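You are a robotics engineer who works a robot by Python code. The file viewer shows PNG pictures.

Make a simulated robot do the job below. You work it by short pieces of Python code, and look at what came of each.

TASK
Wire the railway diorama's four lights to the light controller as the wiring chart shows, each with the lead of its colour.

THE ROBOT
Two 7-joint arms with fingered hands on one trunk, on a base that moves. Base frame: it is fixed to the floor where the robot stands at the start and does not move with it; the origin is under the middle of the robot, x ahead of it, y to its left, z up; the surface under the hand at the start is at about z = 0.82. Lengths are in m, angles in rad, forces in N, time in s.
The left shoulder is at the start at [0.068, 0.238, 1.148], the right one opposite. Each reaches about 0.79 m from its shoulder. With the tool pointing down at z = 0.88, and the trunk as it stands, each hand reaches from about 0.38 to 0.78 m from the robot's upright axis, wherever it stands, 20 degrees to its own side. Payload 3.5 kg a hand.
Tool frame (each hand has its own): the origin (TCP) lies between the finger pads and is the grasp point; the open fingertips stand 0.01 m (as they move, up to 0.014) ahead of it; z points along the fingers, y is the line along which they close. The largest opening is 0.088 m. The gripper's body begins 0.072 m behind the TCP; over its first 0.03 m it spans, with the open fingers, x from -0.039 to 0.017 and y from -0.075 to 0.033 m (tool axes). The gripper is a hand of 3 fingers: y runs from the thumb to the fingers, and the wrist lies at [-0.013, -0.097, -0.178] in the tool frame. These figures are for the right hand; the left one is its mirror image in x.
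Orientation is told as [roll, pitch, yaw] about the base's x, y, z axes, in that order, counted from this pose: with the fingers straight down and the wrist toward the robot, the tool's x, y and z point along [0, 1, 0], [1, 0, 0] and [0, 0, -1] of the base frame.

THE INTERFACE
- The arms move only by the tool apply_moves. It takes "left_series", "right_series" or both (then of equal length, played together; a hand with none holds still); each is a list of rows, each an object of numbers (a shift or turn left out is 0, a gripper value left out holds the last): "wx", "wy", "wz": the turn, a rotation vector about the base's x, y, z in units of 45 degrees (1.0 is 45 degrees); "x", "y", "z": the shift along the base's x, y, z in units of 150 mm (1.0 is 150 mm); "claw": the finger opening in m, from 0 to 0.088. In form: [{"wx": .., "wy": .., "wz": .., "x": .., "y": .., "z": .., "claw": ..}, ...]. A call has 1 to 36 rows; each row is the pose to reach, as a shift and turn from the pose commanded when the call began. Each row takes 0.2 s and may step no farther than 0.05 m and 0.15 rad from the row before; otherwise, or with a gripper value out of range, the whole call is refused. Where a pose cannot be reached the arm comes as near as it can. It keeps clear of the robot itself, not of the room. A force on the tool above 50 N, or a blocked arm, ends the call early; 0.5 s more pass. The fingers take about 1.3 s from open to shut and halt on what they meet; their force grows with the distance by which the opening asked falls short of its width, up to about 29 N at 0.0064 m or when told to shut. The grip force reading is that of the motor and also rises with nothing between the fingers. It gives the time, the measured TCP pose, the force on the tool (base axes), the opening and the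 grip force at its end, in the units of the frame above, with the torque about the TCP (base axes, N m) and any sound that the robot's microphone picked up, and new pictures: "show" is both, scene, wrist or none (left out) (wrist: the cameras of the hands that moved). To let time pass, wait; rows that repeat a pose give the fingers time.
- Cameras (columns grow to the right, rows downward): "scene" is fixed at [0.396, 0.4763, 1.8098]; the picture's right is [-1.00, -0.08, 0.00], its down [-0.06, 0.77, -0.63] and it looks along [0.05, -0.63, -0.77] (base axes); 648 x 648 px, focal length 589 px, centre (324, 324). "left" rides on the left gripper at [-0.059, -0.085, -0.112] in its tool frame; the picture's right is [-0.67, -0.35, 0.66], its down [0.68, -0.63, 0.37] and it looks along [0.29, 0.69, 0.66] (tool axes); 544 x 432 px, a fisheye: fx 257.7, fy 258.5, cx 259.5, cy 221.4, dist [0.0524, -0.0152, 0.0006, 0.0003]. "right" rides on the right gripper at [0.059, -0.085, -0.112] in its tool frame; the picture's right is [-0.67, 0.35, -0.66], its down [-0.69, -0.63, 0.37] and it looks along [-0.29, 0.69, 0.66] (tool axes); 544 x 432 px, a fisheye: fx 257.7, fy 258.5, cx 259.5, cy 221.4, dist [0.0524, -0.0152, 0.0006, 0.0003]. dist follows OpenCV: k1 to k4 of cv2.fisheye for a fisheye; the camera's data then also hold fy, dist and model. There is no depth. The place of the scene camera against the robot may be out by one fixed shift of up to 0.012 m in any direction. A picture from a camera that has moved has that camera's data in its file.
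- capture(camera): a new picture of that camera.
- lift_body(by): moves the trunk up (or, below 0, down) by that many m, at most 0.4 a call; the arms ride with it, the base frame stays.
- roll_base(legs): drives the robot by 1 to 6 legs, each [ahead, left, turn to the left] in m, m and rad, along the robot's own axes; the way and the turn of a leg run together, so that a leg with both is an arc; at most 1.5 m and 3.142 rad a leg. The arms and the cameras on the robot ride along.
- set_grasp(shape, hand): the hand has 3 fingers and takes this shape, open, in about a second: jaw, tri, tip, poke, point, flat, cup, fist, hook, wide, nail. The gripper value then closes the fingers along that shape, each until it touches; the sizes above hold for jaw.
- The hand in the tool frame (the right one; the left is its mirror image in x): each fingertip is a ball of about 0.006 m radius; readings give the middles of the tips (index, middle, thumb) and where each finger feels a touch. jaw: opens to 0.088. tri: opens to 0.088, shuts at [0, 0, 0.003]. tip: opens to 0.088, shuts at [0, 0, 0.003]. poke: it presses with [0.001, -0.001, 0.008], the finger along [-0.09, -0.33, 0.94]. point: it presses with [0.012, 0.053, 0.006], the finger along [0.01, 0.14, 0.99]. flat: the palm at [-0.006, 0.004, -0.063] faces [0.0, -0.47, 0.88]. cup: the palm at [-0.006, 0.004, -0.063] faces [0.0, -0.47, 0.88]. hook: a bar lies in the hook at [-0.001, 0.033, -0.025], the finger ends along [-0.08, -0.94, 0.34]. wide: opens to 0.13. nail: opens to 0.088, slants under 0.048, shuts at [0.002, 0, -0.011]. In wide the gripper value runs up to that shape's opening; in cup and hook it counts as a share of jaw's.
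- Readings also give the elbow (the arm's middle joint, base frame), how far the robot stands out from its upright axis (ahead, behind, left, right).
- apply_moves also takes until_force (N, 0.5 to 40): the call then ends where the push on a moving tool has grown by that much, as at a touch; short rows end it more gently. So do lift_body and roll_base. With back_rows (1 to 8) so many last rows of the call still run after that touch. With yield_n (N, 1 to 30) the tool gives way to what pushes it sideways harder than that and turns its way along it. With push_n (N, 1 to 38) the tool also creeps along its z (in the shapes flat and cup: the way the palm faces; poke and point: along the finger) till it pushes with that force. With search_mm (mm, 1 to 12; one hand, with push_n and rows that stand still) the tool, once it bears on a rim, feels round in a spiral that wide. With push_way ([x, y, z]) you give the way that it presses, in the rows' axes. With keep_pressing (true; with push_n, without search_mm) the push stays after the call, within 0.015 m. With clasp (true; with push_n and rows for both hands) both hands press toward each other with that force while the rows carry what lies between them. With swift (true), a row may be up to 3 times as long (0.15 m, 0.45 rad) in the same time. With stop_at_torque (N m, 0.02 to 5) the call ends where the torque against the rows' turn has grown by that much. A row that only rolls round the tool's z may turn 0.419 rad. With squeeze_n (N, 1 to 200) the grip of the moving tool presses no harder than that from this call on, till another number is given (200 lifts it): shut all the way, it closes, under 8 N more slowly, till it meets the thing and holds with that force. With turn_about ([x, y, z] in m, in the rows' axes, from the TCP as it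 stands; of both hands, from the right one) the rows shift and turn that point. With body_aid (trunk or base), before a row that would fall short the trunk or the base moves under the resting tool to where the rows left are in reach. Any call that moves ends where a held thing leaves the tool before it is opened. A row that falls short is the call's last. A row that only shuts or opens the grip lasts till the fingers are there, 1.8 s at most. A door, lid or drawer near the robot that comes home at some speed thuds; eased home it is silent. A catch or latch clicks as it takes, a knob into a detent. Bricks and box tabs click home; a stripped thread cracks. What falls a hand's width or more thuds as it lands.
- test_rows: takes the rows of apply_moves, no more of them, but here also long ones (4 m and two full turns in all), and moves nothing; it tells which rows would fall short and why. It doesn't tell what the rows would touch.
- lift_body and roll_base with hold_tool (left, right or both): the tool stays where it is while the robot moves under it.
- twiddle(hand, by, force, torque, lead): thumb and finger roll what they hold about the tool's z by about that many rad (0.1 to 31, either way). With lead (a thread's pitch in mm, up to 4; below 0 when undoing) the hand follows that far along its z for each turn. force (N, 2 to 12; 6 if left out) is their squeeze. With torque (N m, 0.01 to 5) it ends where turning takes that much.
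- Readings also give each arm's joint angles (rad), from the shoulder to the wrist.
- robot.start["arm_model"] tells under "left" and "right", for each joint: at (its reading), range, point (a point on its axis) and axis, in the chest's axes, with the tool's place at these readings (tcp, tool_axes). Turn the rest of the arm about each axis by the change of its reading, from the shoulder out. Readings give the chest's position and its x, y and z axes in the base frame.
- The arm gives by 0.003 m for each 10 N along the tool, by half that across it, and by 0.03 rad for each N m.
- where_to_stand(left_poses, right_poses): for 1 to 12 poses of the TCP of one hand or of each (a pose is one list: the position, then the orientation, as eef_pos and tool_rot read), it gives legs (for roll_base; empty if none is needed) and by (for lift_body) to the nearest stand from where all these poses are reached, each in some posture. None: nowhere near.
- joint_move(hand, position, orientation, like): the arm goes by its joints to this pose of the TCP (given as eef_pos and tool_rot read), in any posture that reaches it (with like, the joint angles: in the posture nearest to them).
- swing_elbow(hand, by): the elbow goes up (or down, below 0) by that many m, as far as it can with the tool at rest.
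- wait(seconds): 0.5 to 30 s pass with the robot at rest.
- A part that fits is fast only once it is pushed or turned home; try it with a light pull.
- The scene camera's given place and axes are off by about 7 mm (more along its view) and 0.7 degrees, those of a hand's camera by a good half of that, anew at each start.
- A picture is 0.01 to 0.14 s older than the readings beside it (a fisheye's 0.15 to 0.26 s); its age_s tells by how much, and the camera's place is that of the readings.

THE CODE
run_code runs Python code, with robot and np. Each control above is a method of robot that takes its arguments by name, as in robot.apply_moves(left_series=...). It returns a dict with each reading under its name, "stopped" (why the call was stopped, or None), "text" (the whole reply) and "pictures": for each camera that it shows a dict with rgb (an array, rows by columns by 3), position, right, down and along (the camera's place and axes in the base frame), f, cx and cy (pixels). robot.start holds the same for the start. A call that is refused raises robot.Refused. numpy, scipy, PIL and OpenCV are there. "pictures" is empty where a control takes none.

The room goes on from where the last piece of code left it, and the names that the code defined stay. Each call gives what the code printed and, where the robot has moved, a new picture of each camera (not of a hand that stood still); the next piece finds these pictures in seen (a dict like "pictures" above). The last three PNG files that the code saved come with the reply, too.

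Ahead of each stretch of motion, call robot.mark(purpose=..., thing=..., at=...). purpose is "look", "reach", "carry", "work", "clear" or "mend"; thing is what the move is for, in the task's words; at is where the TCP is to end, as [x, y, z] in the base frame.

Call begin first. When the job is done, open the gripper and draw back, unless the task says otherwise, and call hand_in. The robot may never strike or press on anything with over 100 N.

Request:
begin()

```text
The code runs in /workdir/runs/start0.
clock: 0.0
left_eef_pos: [0.492, 0.2375, 0.9851]
left_tool_rot: [0.0, 0.001, -0.002]
left_ft_force: [0.3, 0.3, -0.6]
left_torque: [0.03, 0.0, -0.02]
left_width: 0.0877
left_finger_force: 0.0
left_shape: jaw
left_fingertips: [[-0.0049, 0.0487, 0.0022], [0.0088, 0.0501, 0.0022], [0.0005, -0.0498, 0.0014]]
left_joint angles: [0.873, 1.126, -0.492, 2.173, 1.517, -1.908, 1.6]
left_elbow: [0.238, 0.4771, 1.0732]
right_eef_pos: [0.4964, -0.2604, 1.0451]
right_tool_rot: [0.001, 0.002, 0.003]
right_ft_force: [0.4, 0.3, 0.0]
right_torque: [-0.03, 0.03, 0.0]
right_width: 0.0878
right_finger_force: 0.1
right_shape: jaw
right_fingertips: [[0.0048, 0.049, 0.0019], [-0.0088, 0.0505, 0.0033], [-0.0002, -0.0508, 0.0008]]
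right_joint angles: [1.351, 1.485, -0.962, 2.143, -2.365, 1.527, -2.527]
right_elbow: [0.2205, -0.4964, 1.2033]
trunk travel left (down, up): [-0.225, 0.23]
robot x, y, heading: [0.0013, -0.0001, -0.002]
stands out: [0.56, 0.23, 0.549, 0.564]
chest position: [0.0151, -0.0001, 1.1478]
chest axes: [[0.9898, 0.0, -0.1427], [0.0, 1.0, 0.0001], [0.1427, -0.0001, 0.9898]]
at 0 s; pictures: scene, right, left
```

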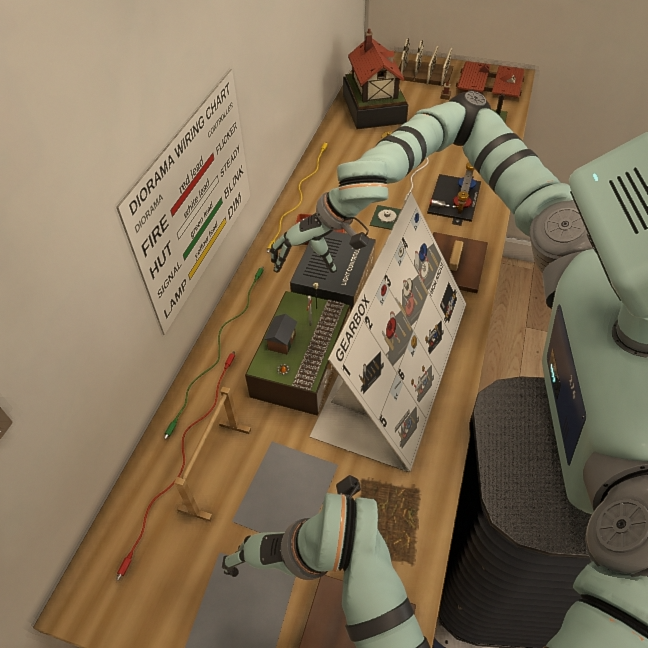

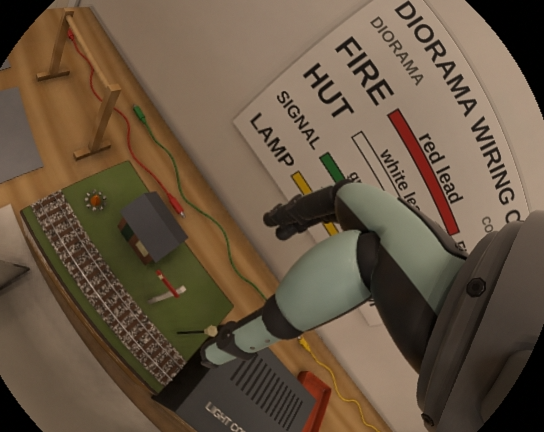

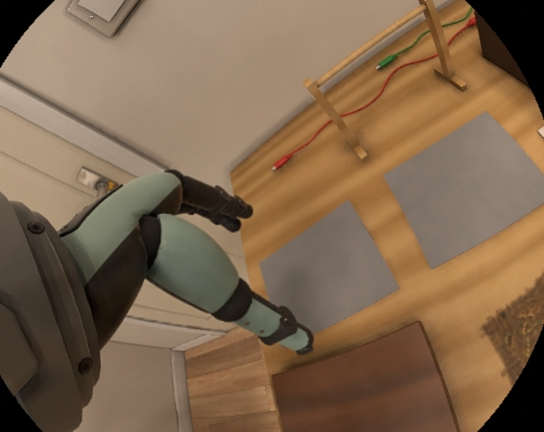

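```python
import numpy as np, cv2
from PIL import Image
print(robot.start.keys())
P=robot.start['pictures']
for k,v in P.items():
    print(k,{a:(b if a!='rgb' else b.shape) for a,b in v.items()})
def save(img,name,box=None,s=1):
    im=Image.fromarray(img)
    if box: im=im.crop(box)
    im=im.resize((int(im.width*s),int(im.height*s)),Image.LANCZOS)
    im.save(name)
save(P['scene']['rgb'],'a.png',(100,40,420,360),4)
save(P['scene']['rgb'],'b.png',(200,180,480,480),4)
save(P['right']['rgb'],'c.png',None,2.5)
print(robot.start['arm_model'])
```

```text
dict_keys(['stopped', 'text', 'clock', 'left_eef_pos', 'left_tool_rot', 'left_ft_force', 'left_torque', 'left_width', 'left_finger_force', 'left_shape', 'left_fingertips', 'left_joint angles', 'left_elbow', 'right_eef_pos', 'right_tool_rot', 'right_ft_force', 'right_torque', 'right_width', 'right_finger_force', 'right_shape', 'right_fingertips', 'right_joint angles', 'right_elbow', 'trunk travel left (down, up)', 'robot x, y, heading', 'stands out', 'chest position', 'chest axes', 'pictures', 'arm_model'])
scene {'position': array([0.396 , 0.4763, 1.8098]), 'right': array([-0.9968, -0.0803,  0.    ]), 'down': array([-0.0622,  0.7721, -0.6324]), 'along': array([ 0.0508, -0.6304, -0.7746]), 'f': 588.8, 'cx': 324.0, 'cy': 324.0, 'age_s': 0.061, 'rgb': (648, 648, 3)}
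right {'position': array([ 0.4094, -0.2028,  1.1568]), 'right': array([ 0.3512, -0.6699,  0.6542]), 'down': array([-0.629 , -0.6863, -0.3652]), 'along': array([ 0.6935, -0.2832, -0.6623]), 'f': 257.7, 'cx': 259.5, 'cy': 221.4, 'fy': 258.5, 'dist': array([ 0.0524, -0.0152,  0.0006,  0.0003]), 'model': 'fisheye', 'age_s': 0.244, 'rgb': (432, 544, 3)}
left {'position': array([0.4074, 0.179 , 1.0982]), 'right': array([-0.3493, -0.6705, -0.6545]), 'down': array([-0.6301,  0.6851, -0.3655]), 'along': array([ 0.6935,  0.2847, -0.6618]), 'f': 257.7, 'cx': 259.5, 'cy': 221.4, 'fy': 258.5, 'dist': array([ 0.0524, -0.0152,  0.0006,  0.0003]), 'model': 'fisheye', 'age_s': 0.215, 'rgb': (432, 544, 3)}
{'left': {'at': [0.87266, 1.12486, -0.49288, 2.17276, 1.51721, -1.90817, 1.59994], 'range': [[-1.15192, 2.96706], [-0.40143, 2.56563], [-2.56563, 2.56563], [0.03491, 2.51327], [-2.86234, 2.86234], [-2.86234, 2.86234], [-3.00197, 3.00197]], 'point': [[0.0365, 0.1731, 0.0008], [0.0517, 0.2384, 0.0077], [0.0987, 0.3134, -0.0102], [0.2324, 0.4758, -0.0422], [0.2942, 0.4122, -0.0056], [0.3701, 0.2502, 0.0706], [0.4092, 0.2502, 0.0319]], 'axis': [[0.0009, -0.9554, -0.2954], [0.6406, -0.2263, 0.7338], [-0.5205, -0.8306, 0.1982], [0.1943, -0.3412, -0.9197], [-0.3907, 0.8331, -0.3917], [-0.9644, 0.0244, -0.2633], [-0.7107, -0.0002, 0.7035]], 'slides': [False, False, False, False, False, False, False], 'tcp': [0.4916, 0.2376, -0.0914], 'tool_axes': [[-0.0008, 1.0, -0.0005], [0.9896, 0.0009, 0.1442], [0.1442, -0.0004, -0.9896]]}, 'right': {'at': [1.35001, 1.48475, -0.96168, 2.14309, -2.3644, 1.52699, -2.52724], 'range': [[-1.15192, 2.96706], [-0.40143, 2.56563], [-2.56563, 2.56563], [0.03491, 2.51327], [-2.86234, 2.86234], [-2.86234, 2.86234], [-3.00197, 3.00197]], 'point': [[0.0365, -0.1729, 0.0009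], [0.0558, -0.2357, 0.0158], [0.089, -0.3178, 0.0335], [0.1913, -0.4977, 0.0831], [0.2622, -0.4367, 0.1046], [0.365, -0.2738, 0.1306], [0.4041, -0.2737, 0.0919]], 'axis': [[-0.0009, -0.9553, 0.2956], [-0.2162, -0.2884, -0.9328], [0.3668, -0.9094, 0.1962], [-0.3405, 0.065, 0.938], [0.5292, 0.8379, 0.134], [0.0029, 0.7081, -0.7062], [0.7105, 0.0016, -0.7038]], 'slides': [False, False, False, False, False, False, False], 'tcp': [0.4865, -0.2608, -0.0314], 'tool_axes': [[-0.0017, 1.0, 0.0006], [0.9896, 0.0016, 0.1439], [0.1439, 0.0008, -0.9896]]}}
at 0 s; pictures: a.png, b.png, c.png
```

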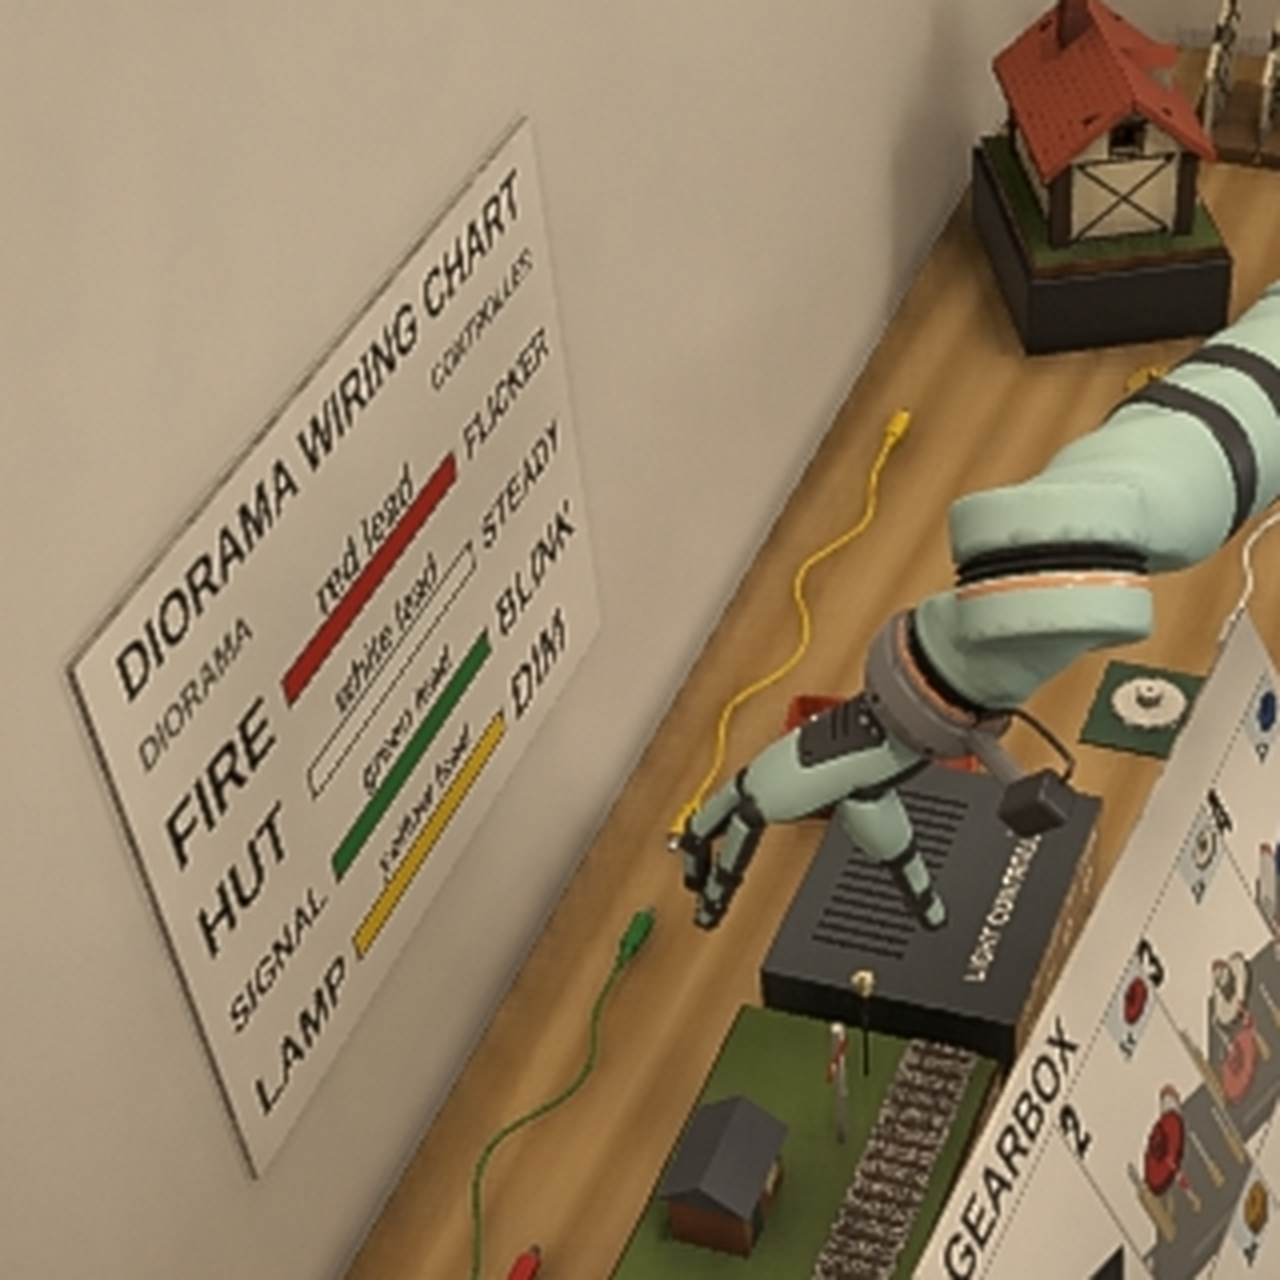

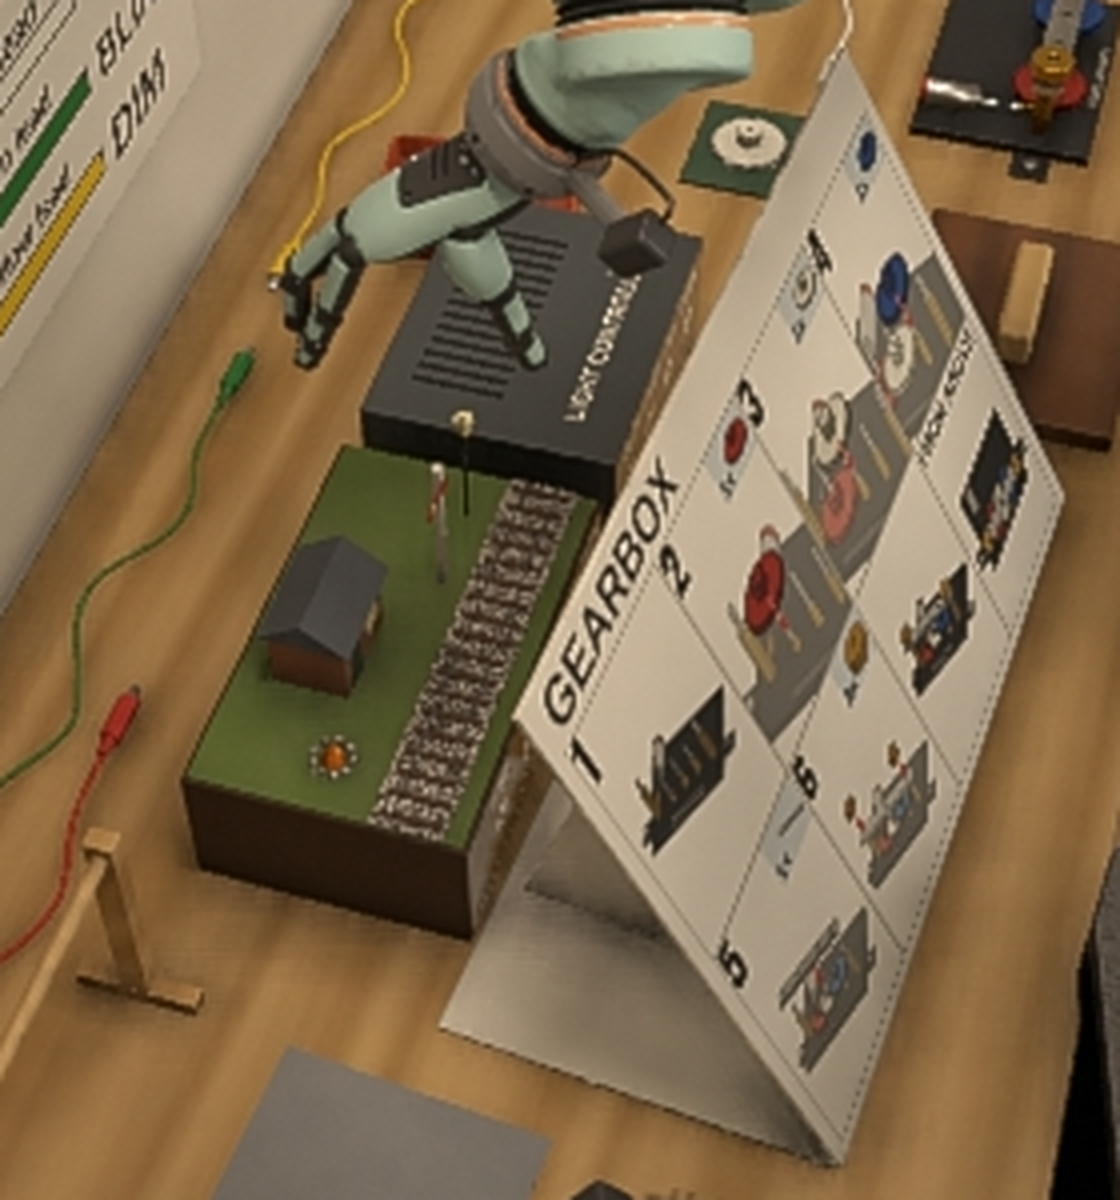

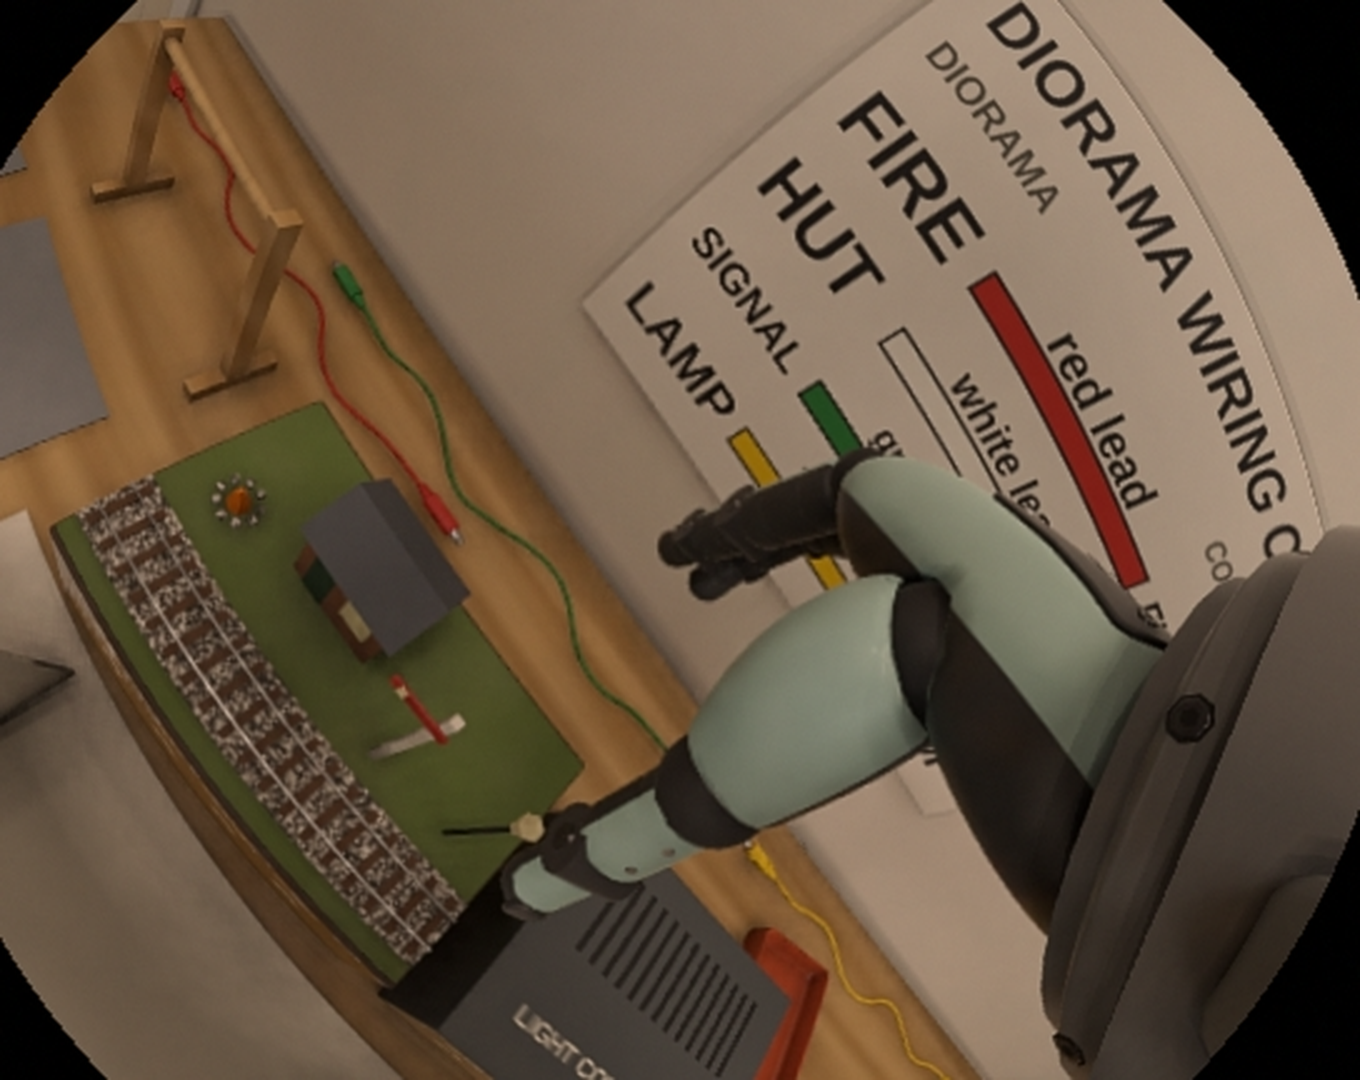

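```python
def ray(c,u,v):
    if c.get('model')=='fisheye':
        K=np.array([[c['f'],0,c['cx']],[0,c['fy'],c['cy']],[0,0,1.]])
        x=(u-c['cx'])/c['f']; y=(v-c['cy'])/c['fy']
        td=np.hypot(x,y); th=td; k=c['dist']
        for _ in range(20):
            f=th*(1+k[0]*th**2+k[1]*th**4+k[2]*th**6+k[3]*th**8)-td
            d=1+3*k[0]*th**2+5*k[1]*th**4+7*k[2]*th**6+9*k[3]*th**8
            th-=f/d
        s=np.sin(th)/max(td,1e-9)
        d=x*s*c['right']+y*s*c['down']+np.cos(th)*c['along']
    else:
        d=(u-c['cx'])/c['f']*c['right']+(v-c['cy'])/c['f']*c['down']+c['along']
    return np.array(c['position']),d/np.linalg.norm(d)
def onz(c,u,v,z):
    o,d=ray(c,u,v); return o+d*(z-o[2])/d[2]
def onplane(c,u,v,p,n):
    o,d=ray(c,u,v); n=np.array(n,float); return o+d*((np.array(p)-o)@n)/(d@n)
def proj(c,p):
    p=np.atleast_2d(np.array(p,float))-c['position']
    X=p@c['right'];Y=p@c['down'];Z=p@c['along']
    if c.get('model')=='fisheye':
        r=np.hypot(X,Y); th=np.arctan2(r,Z); k=c['dist']
        td=th*(1+k[0]*th**2+k[1]*th**4+k[2]*th**6+k[3]*th**8)
        s=td/np.maximum(r,1e-9)
        o=np.stack([c['cx']+c['f']*X*s,c['cy']+c['fy']*Y*s],1)
    else:
        o=np.stack([c['cx']+c['f']*X/Z,c['cy']+c['f']*Y/Z],1)
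    return o[0] if len(o)==1 else o
def tri(obs):
    A=np.zeros((3,3));b=np.zeros(3)
    rs=[ray(*o) for o in obs]
    for o,d in rs:
        M=np.eye(3)-np.outer(d,d);A+=M;b+=M@o
    p=np.linalg.solve(A,b)
    return p,[float(np.linalg.norm((np.eye(3)-np.outer(d,d))@(p-o))) for o,d in rs]
np.set_printoptions(precision=4,suppress=True,linewidth=160)
S=P['scene'];R0=P['right'];L0=P['left']
def ortho(c,z,xr,yr,res=0.001):
    xs=np.arange(xr[1],xr[0],-res); ys=np.arange(yr[1],yr[0],-res)
    Y,X=np.meshgrid(ys,xs)
    pts=np.stack([X.ravel(),Y.ravel(),np.full(X.size,z)],1)
    uv=proj(c,pts).astype(np.float32)
    im=cv2.remap(c['rgb'],uv[:,0].reshape(X.shape),uv[:,1].reshape(X.shape),cv2.INTER_CUBIC)
    im=np.ascontiguousarray(im)
    g=0.1 if res>0.0006 else 0.05
    for x in np.arange(np.ceil(xr[0]/g)*g,xr[1],g):
        r=int((xr[1]-x)/res); cv2.line(im,(0,r),(im.shape[1],r),(0,255,255),1); cv2.putText(im,'%.2f'%x,(2,r-2),0,0.45,(0,255,255),1)
    for y in np.arange(np.ceil(yr[0]/g)*g,yr[1],g):
        r=int((yr[1]-y)/res); cv2.line(im,(r,0),(r,im.shape[0]),(0,255,255),1); cv2.putText(im,'%.2f'%y,(r+2,12),0,0.45,(0,255,255),1)
    return im
Image.fromarray(ortho(S,0.82,(0.1,0.9),(-1.5,0.5),0.00125)).save('a.png')
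save(S['rgb'],'b.png',(290,240,400,440),7)
save(S['rgb'],'c.png',(320,20,560,280),5)
for n,(u,v) in dict(card_fl=(409,470),card_bl=(310,437),card_fr=(466,303),dio_bot_fl=(317,414),dio_bot_bl=(250,396),red1=(122,570),red2=(230,360),g1=(170,430),g2=(259,274),y1=(271,245),y2=(324,147)).items():
    print(n,onz(S,u,v,0.82))
```

```text
card_fl [ 0.2807 -0.0025  0.82  ]
card_bl [ 0.4651 -0.0543  0.82  ]
card_fr [ 0.1494 -0.4151  0.82  ]
dio_bot_fl [ 0.4564 -0.1047  0.82  ]
dio_bot_bl [ 0.5917 -0.1347  0.82  ]
red1 [0.7455 0.2093 0.82  ]
red2 [ 0.6469 -0.2179  0.82  ]
g1 [ 0.7306 -0.0478  0.82  ]
g2 [ 0.6241 -0.4671  0.82  ]
y1 [ 0.6096 -0.5666  0.82  ]
y2 [ 0.5137 -0.9843  0.82  ]
at 0 s; pictures: a.png, b.png, c.png
```

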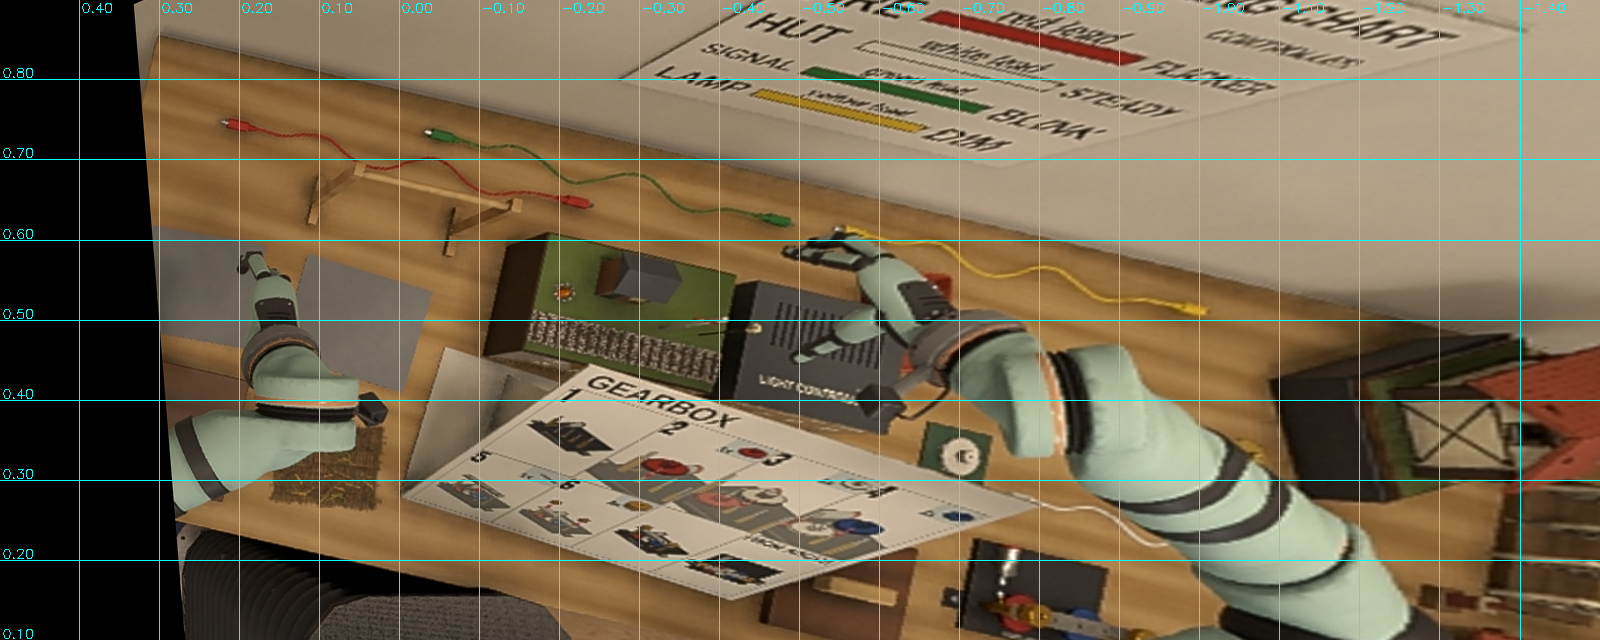

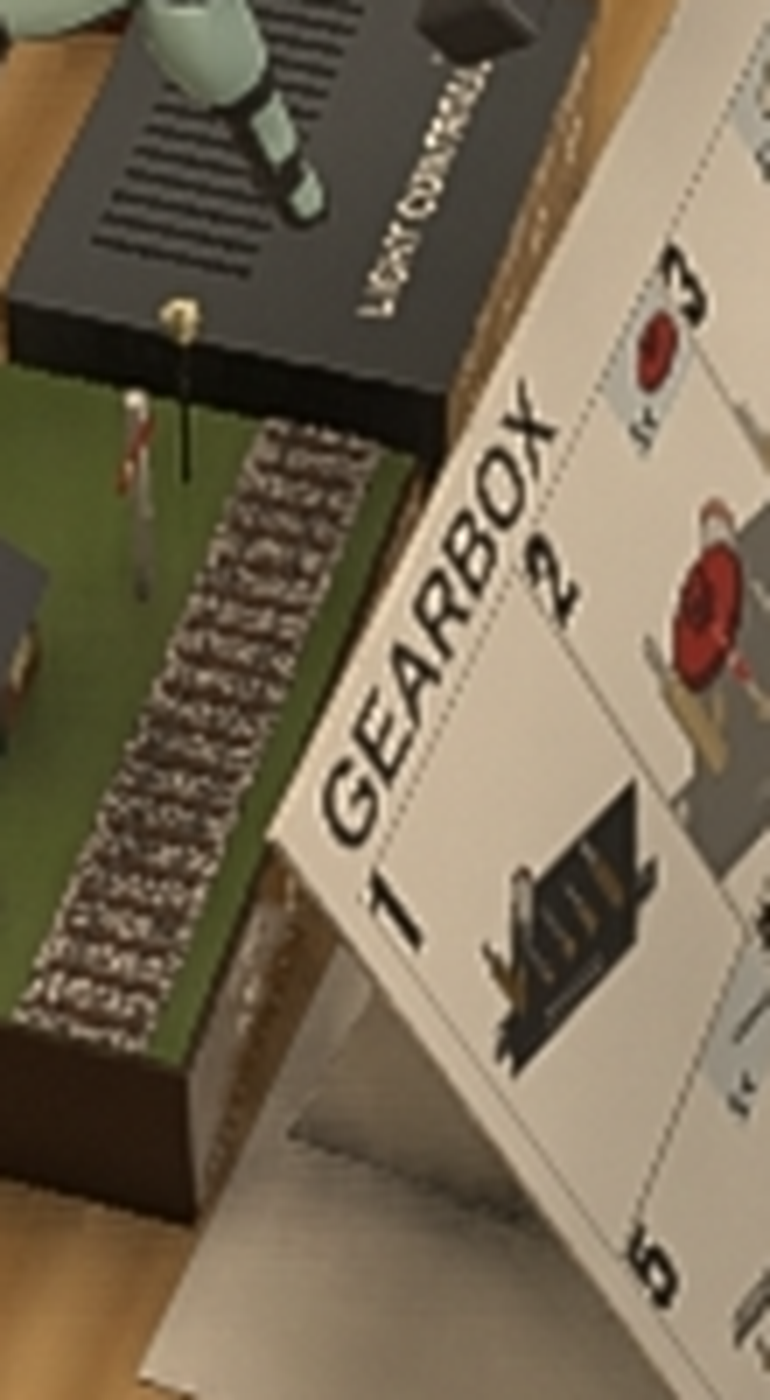

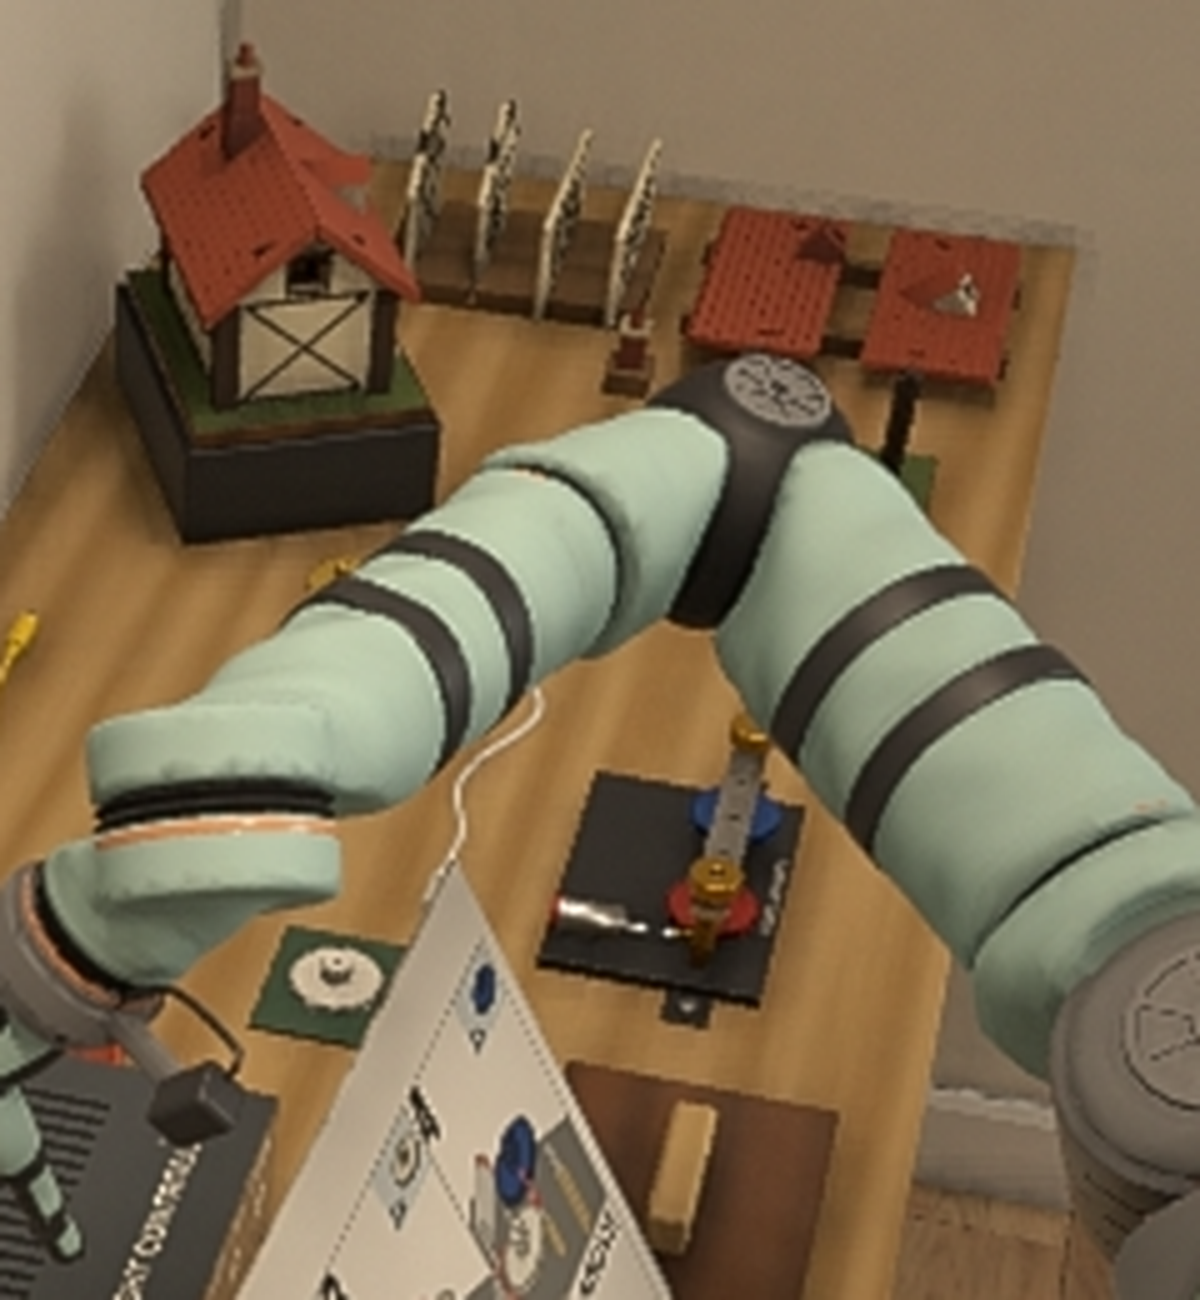

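```python
fl=onz(S,409,470,0.82); bl=onz(S,310,437,0.82); fr=onz(S,466,303,0.82)
e=(fr-fl)/np.linalg.norm(fr-fl); print(e)
tl=onplane(S,328.5,359.5,fl,e); tr=onplane(S,411,193,fr,e); print(tl,tr)
# diorama
d0=onz(S,317,414,0.82); 
n=np.array([np.sin(0.22),np.cos(0.22),0])
print('dio top fl',onplane(S,317,392.5,d0,n),'top bl',onplane(S,246,375,d0,n))
save(R0['rgb'],'a.png',(0,150,220,432),5)
save(L0['rgb'],'b.png',(250,0,544,300),4)
save(S['rgb'],'c.png',(270,340,440,490),7)
```

```text
[-0.3032 -0.9529  0.    ]
[ 0.4315 -0.0505  1.0773] [ 0.3006 -0.4632  1.0782]
dio top fl [ 0.4556 -0.1045  0.8968] top bl [ 0.5922 -0.1351  0.8927]
at 0 s; pictures: a.png, b.png, c.png
```

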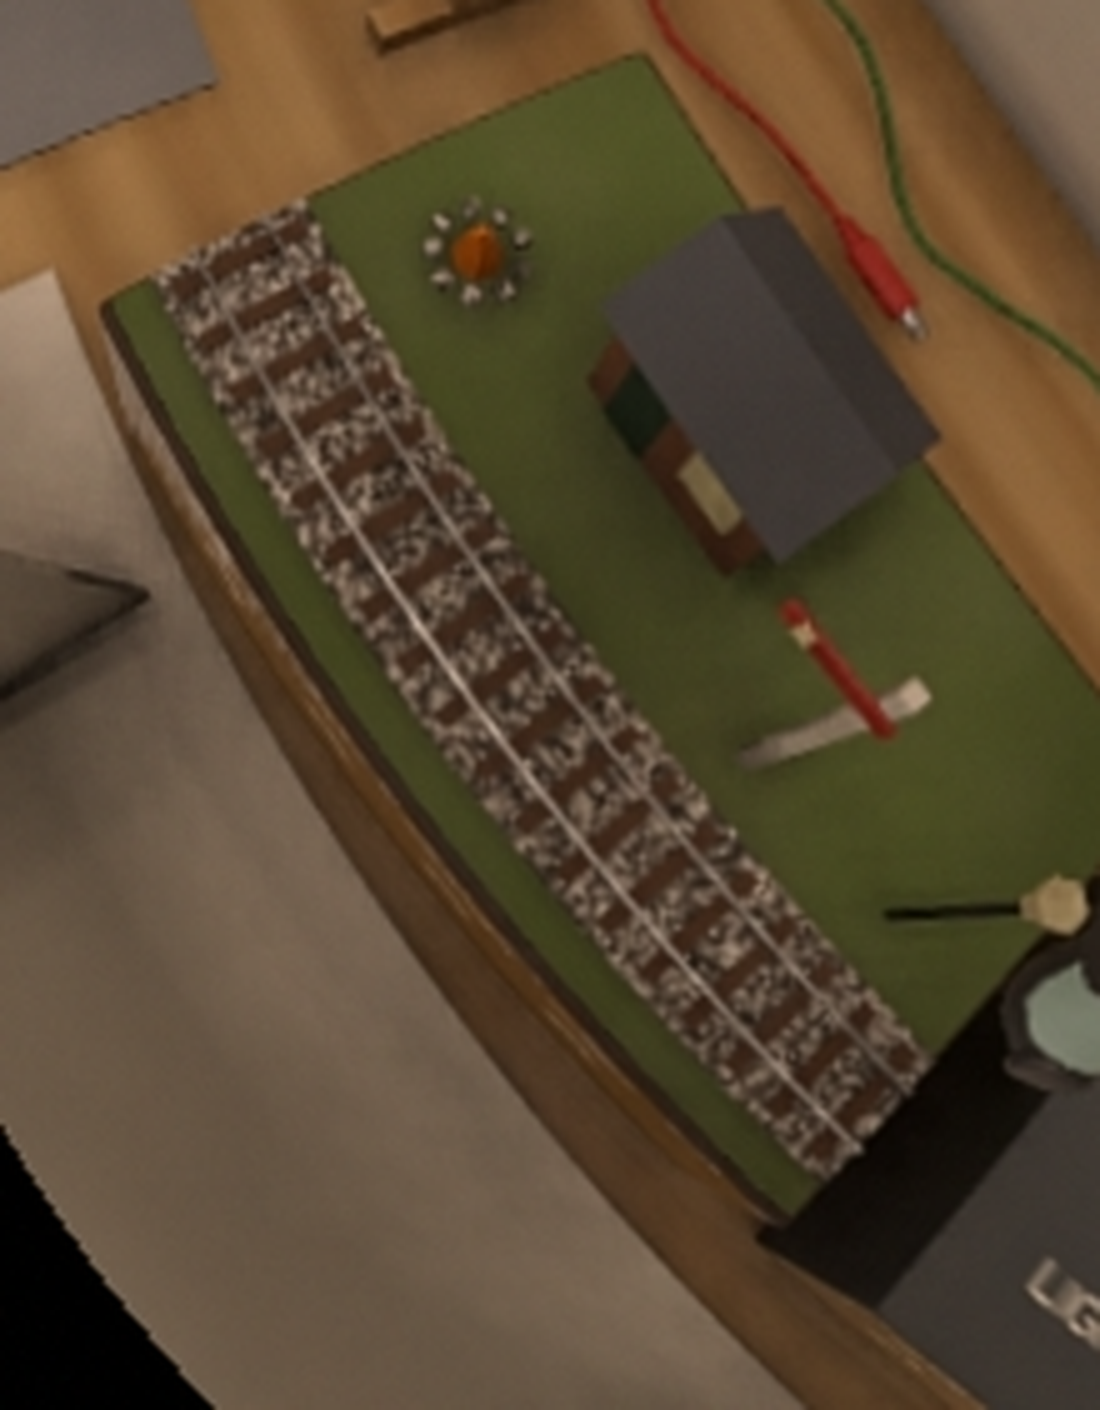

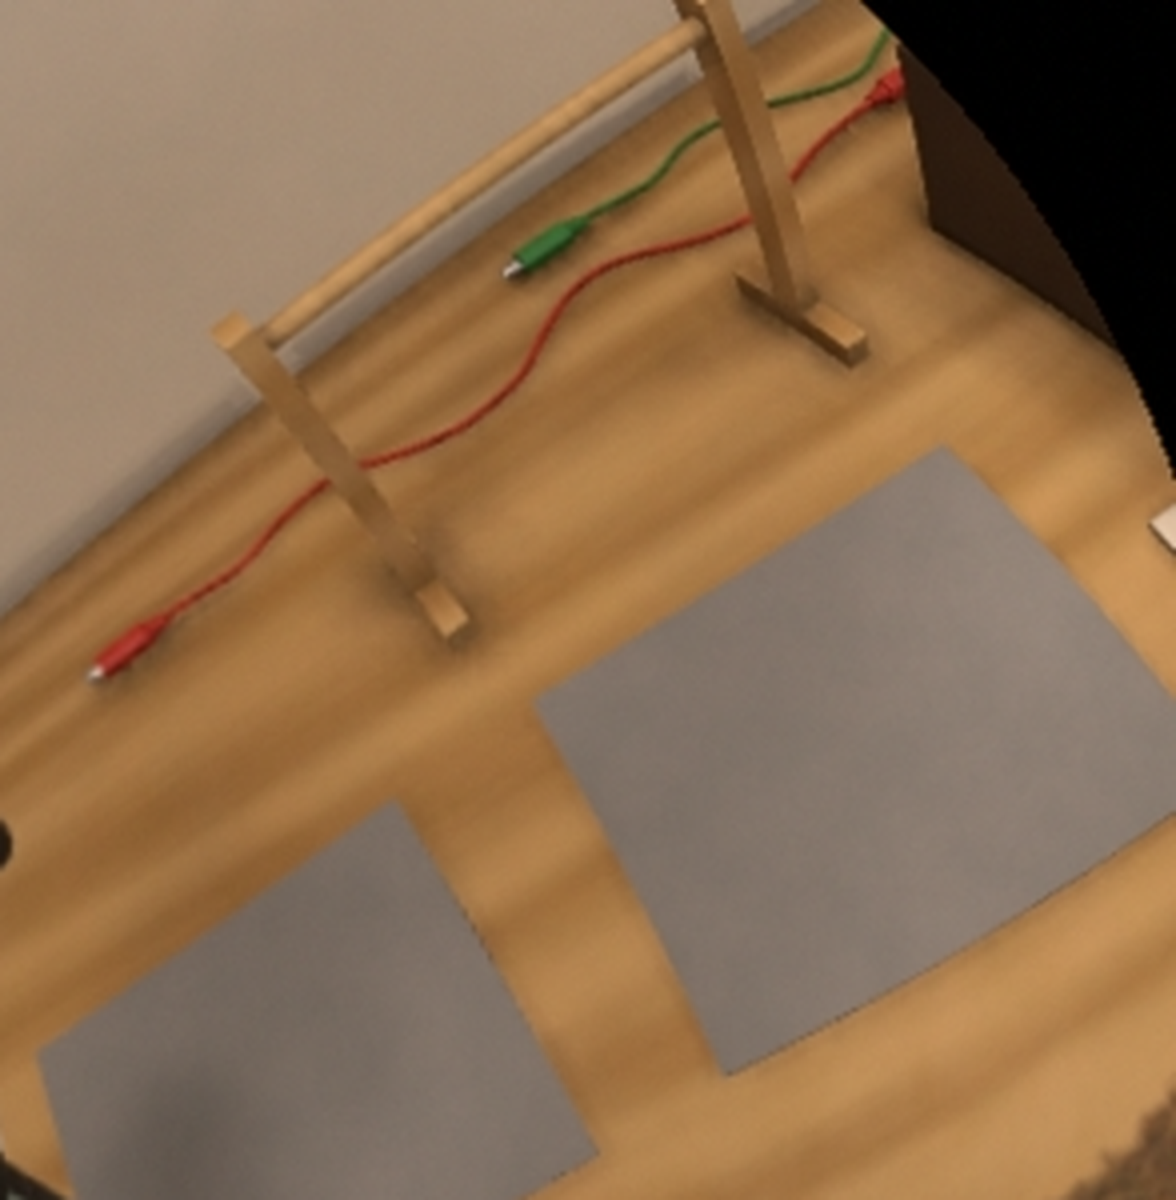

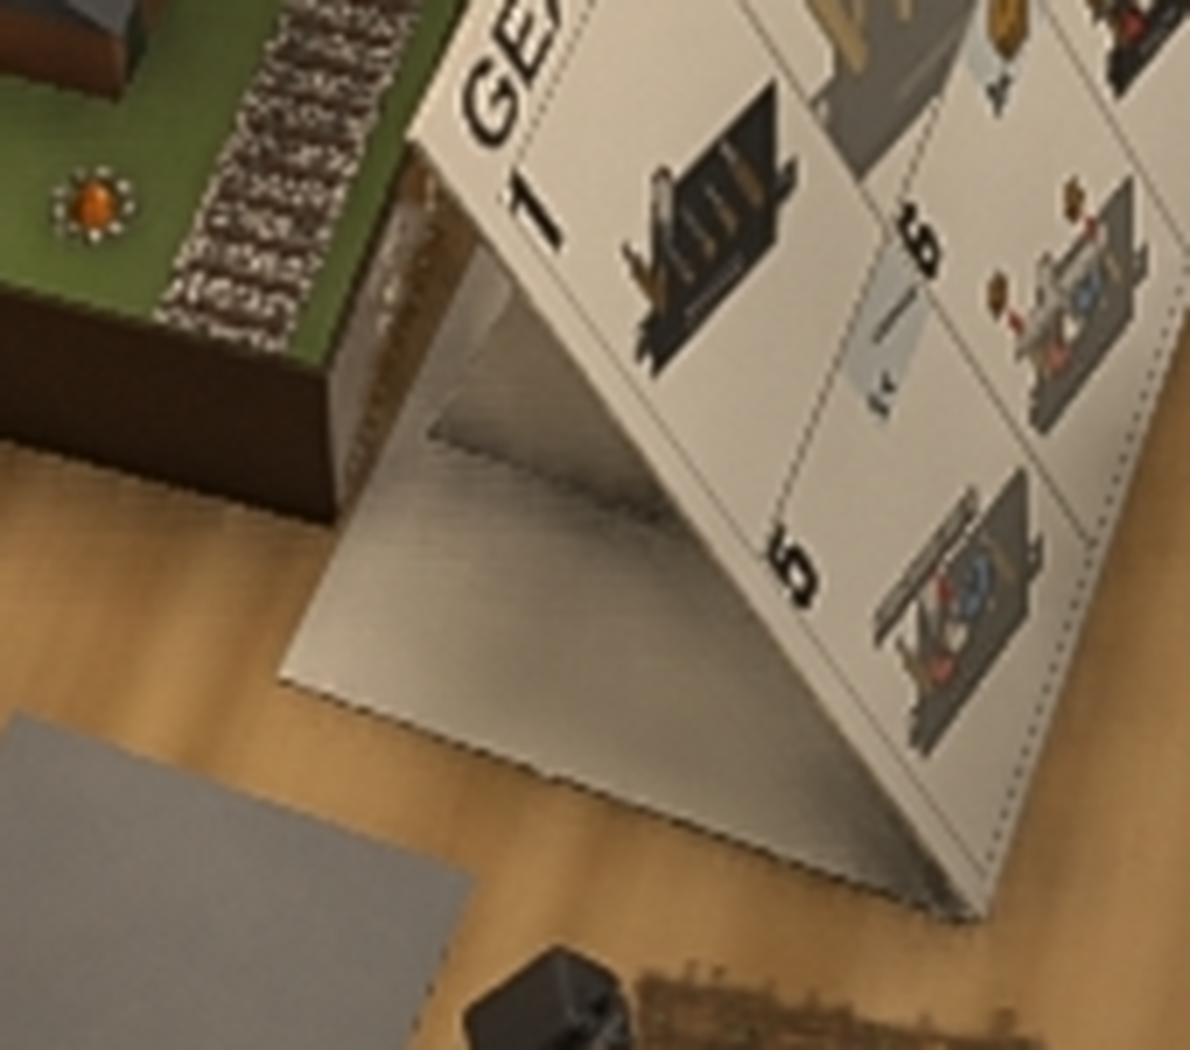

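```python
def rect(c,o,eu,ev,ur,vr,res):
    us=np.arange(ur[0],ur[1],res); vs=np.arange(vr[1],vr[0],-res)
    U,V=np.meshgrid(us,vs)
    pts=np.array(o)+U.reshape(-1,1)*np.array(eu)+V.reshape(-1,1)*np.array(ev)
    uv=proj(c,pts).astype(np.float32)
    return cv2.remap(c['rgb'],uv[:,0].reshape(U.shape),uv[:,1].reshape(U.shape),cv2.INTER_CUBIC)
print('dio top fr',onz(S,349.3,305,0.895),'br',onz(S,286,291.5,0.895))
for z in (0.90,0.91,0.92,0.93):
    print(z,'ctl',onz(S,353.7,296.5,z),onz(S,375,239.5,z),onz(S,290.7,282,z))
print(tri([(S,246,375),(R0,128.4,161)]),tri([(S,317,392.5),(R0,20.5,211)]),tri([(S,286,291.5),(R0,233,306)]))
a=0.232
eu=np.array([-np.sin(a),-np.cos(a),0])
im=rect(S,[0.4564,-0.1047,0.82],eu,[0,0,1],(-0.02,0.48),(-0.02,0.12),0.0004)
im2=rect(R0,[0.4564,-0.1047,0.82],eu,[0,0,1],(-0.02,0.48),(-0.02,0.12),0.0004)
Image.fromarray(np.vstack([im,im2])).save('a.png')
```

```text
dio top fr [ 0.4081 -0.3228  0.895 ] br [ 0.5426 -0.3496  0.895 ]
0.9 ctl [ 0.4002 -0.3425  0.9   ] [ 0.3606 -0.5191  0.9   ] [ 0.5352 -0.3729  0.9   ]
0.91 ctl [ 0.4001 -0.3335  0.91  ] [ 0.361  -0.5081  0.91  ] [ 0.5337 -0.3636  0.91  ]
0.92 ctl [ 0.4001 -0.3245  0.92  ] [ 0.3614 -0.4972  0.92  ] [ 0.5321 -0.3543  0.92  ]
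0.93 ctl [ 0.4    -0.3155  0.93  ] [ 0.3618 -0.4862  0.93  ] [ 0.5306 -0.3449  0.93  ]
(array([ 0.5902, -0.1295,  0.9007]), [0.0003105866468280218, 0.00031058664682790955]) (array([ 0.457 , -0.1001,  0.9045]), [0.001832290545727683, 0.0018322905457276027]) (array([ 0.5384, -0.332 ,  0.9118]), [0.002289640045491148, 0.002289640045490825])
at 0 s; pictures: a.png
```

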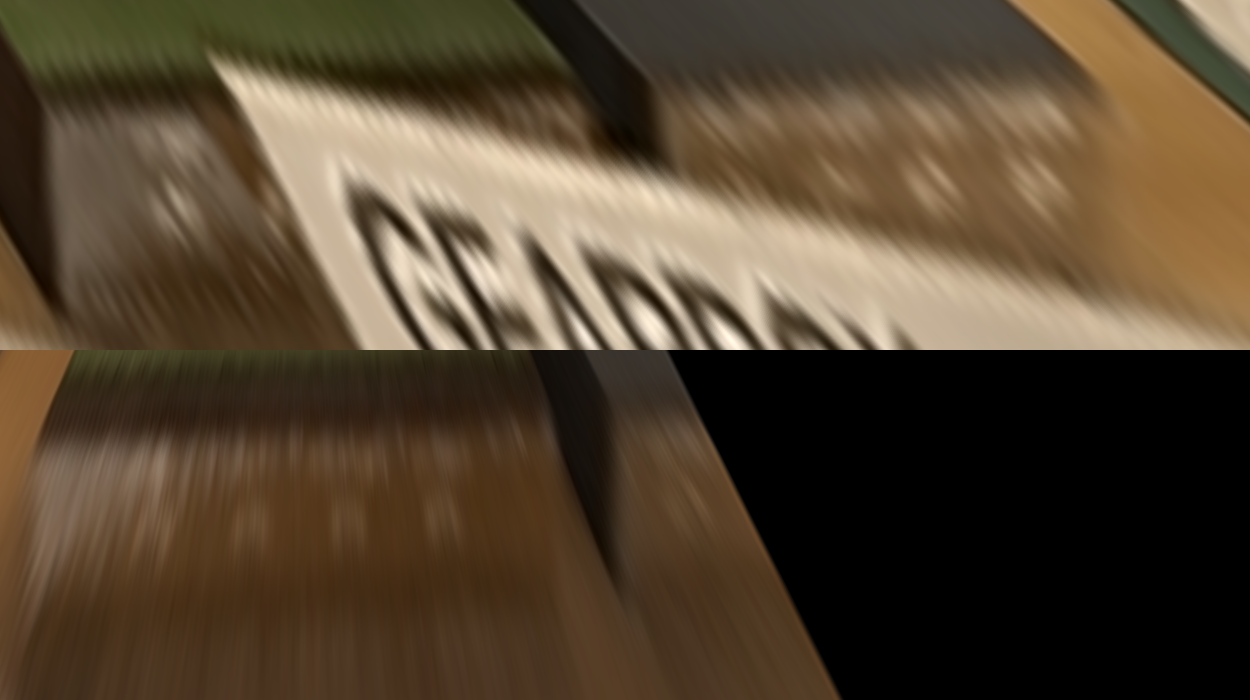

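```python
A=0.232
NN=np.array([np.cos(A),-np.sin(A),0]); UU=np.array([-np.sin(A),-np.cos(A),0]); ZZ=np.array([0,0,1.])
D0=np.array([0.4564,-0.1047,0])
def B(p): 
    p=np.array(p)-D0; return np.array([p@UU,p@NN,p[2]])
def W(u,n,z): return D0+u*UU+n*NN+z*ZZ
def orthoB(c,z,ur,nr,res=0.001,g=0.1):
    im=np.ascontiguousarray(rect(c,D0+z*ZZ,UU,NN,ur,nr,res))
    if g:
      for x in np.arange(np.ceil(nr[0]/g)*g,nr[1],g):
        r=int((nr[1]-x)/res); cv2.line(im,(0,r),(12,r),(0,255,255),1); cv2.putText(im,'%.2f'%x,(14,r+4),0,0.45,(0,255,255),1)
        for y in np.arange(np.ceil(ur[0]/g)*g,ur[1],g):
            cv2.drawMarker(im,(int((y-ur[0])/res),r),(0,255,255),0,5,1)
      for y in np.arange(np.ceil(ur[0]/g)*g,ur[1],g):
        r=int((y-ur[0])/res); cv2.line(im,(r,0),(r,12),(0,255,255),1); cv2.putText(im,'%.2f'%y,(r+2,14),0,0.45,(0,255,255),1)
    return im
Image.fromarray(orthoB(S,0.82,(-0.55,0.55),(-0.4,0.4),0.0008)).save('a.png')
Image.fromarray(orthoB(L0,0.82,(-0.6,0.2),(-0.4,0.4),0.0008)).save('b.png')
Image.fromarray(orthoB(S,0.82,(0.35,1.5),(-0.4,0.4),0.0008)).save('c.png')
print('robot',B([0,0,0]))
for n,o in dict(rackL=[(S,180.5,482),(L0,308,82),(R0,69,12)],rackR=[(S,225.5,391),(R0,114,88)],chartBL=[(S,164,334),(R0,233,122)],lamp=[(S,315.5,285.5),(R0,211.5,331)],signal=[(S,309.3,296.5),(R0,183.5,289)],
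   redL=[(S,118.5,579),(L0,273.5,169.5)],greenL=[(S,166,438),(L0,377,68),(R0,134,105.5)],redR=[(S,234,351.5),(R0,184,217)],hutridgeL=[(S,278,337.5),(R0,145,193)]).items():
    p,e=tri(o); print(n,B(p),np.round(e,4))
for n,p in dict(fl=fl,fr=fr,bl=bl,tl=tl,tr=tr).items(): print(n,B(p))
```

```text
robot [ 0.003  -0.4682  0.    ]
rackL [-0.2534  0.141   0.9486] [0.0035 0.0074 0.0053]
rackR [-0.0777  0.1388  0.9494] [0.0006 0.0006]
chartBL [0.006  0.3021 0.9404] [0.0026 0.0026]
lamp [0.1737 0.0574 0.9845] [0.002 0.002]
signal [0.1339 0.0561 0.9959] [0.0019 0.0019]
redL [-0.3874  0.2018  0.8371] [0.0019 0.0019]
greenL [-0.1418  0.2528  0.8284] [0.0042 0.008  0.0045]
redR [0.0801 0.206  0.8326] [0.0011 0.0011]
hutridgeL [0.0534 0.093  0.9602] [0.0019 0.0019]
fl [-0.0591 -0.1945  0.82  ]
fr [ 0.3727 -0.2274  0.82  ]
bl [-0.051  -0.0031  0.82  ]
tl [-0.047  -0.0367  1.0773]
tr [ 0.3848 -0.0692  1.0782]
at 0 s; pictures: a.png, b.png, c.png
```

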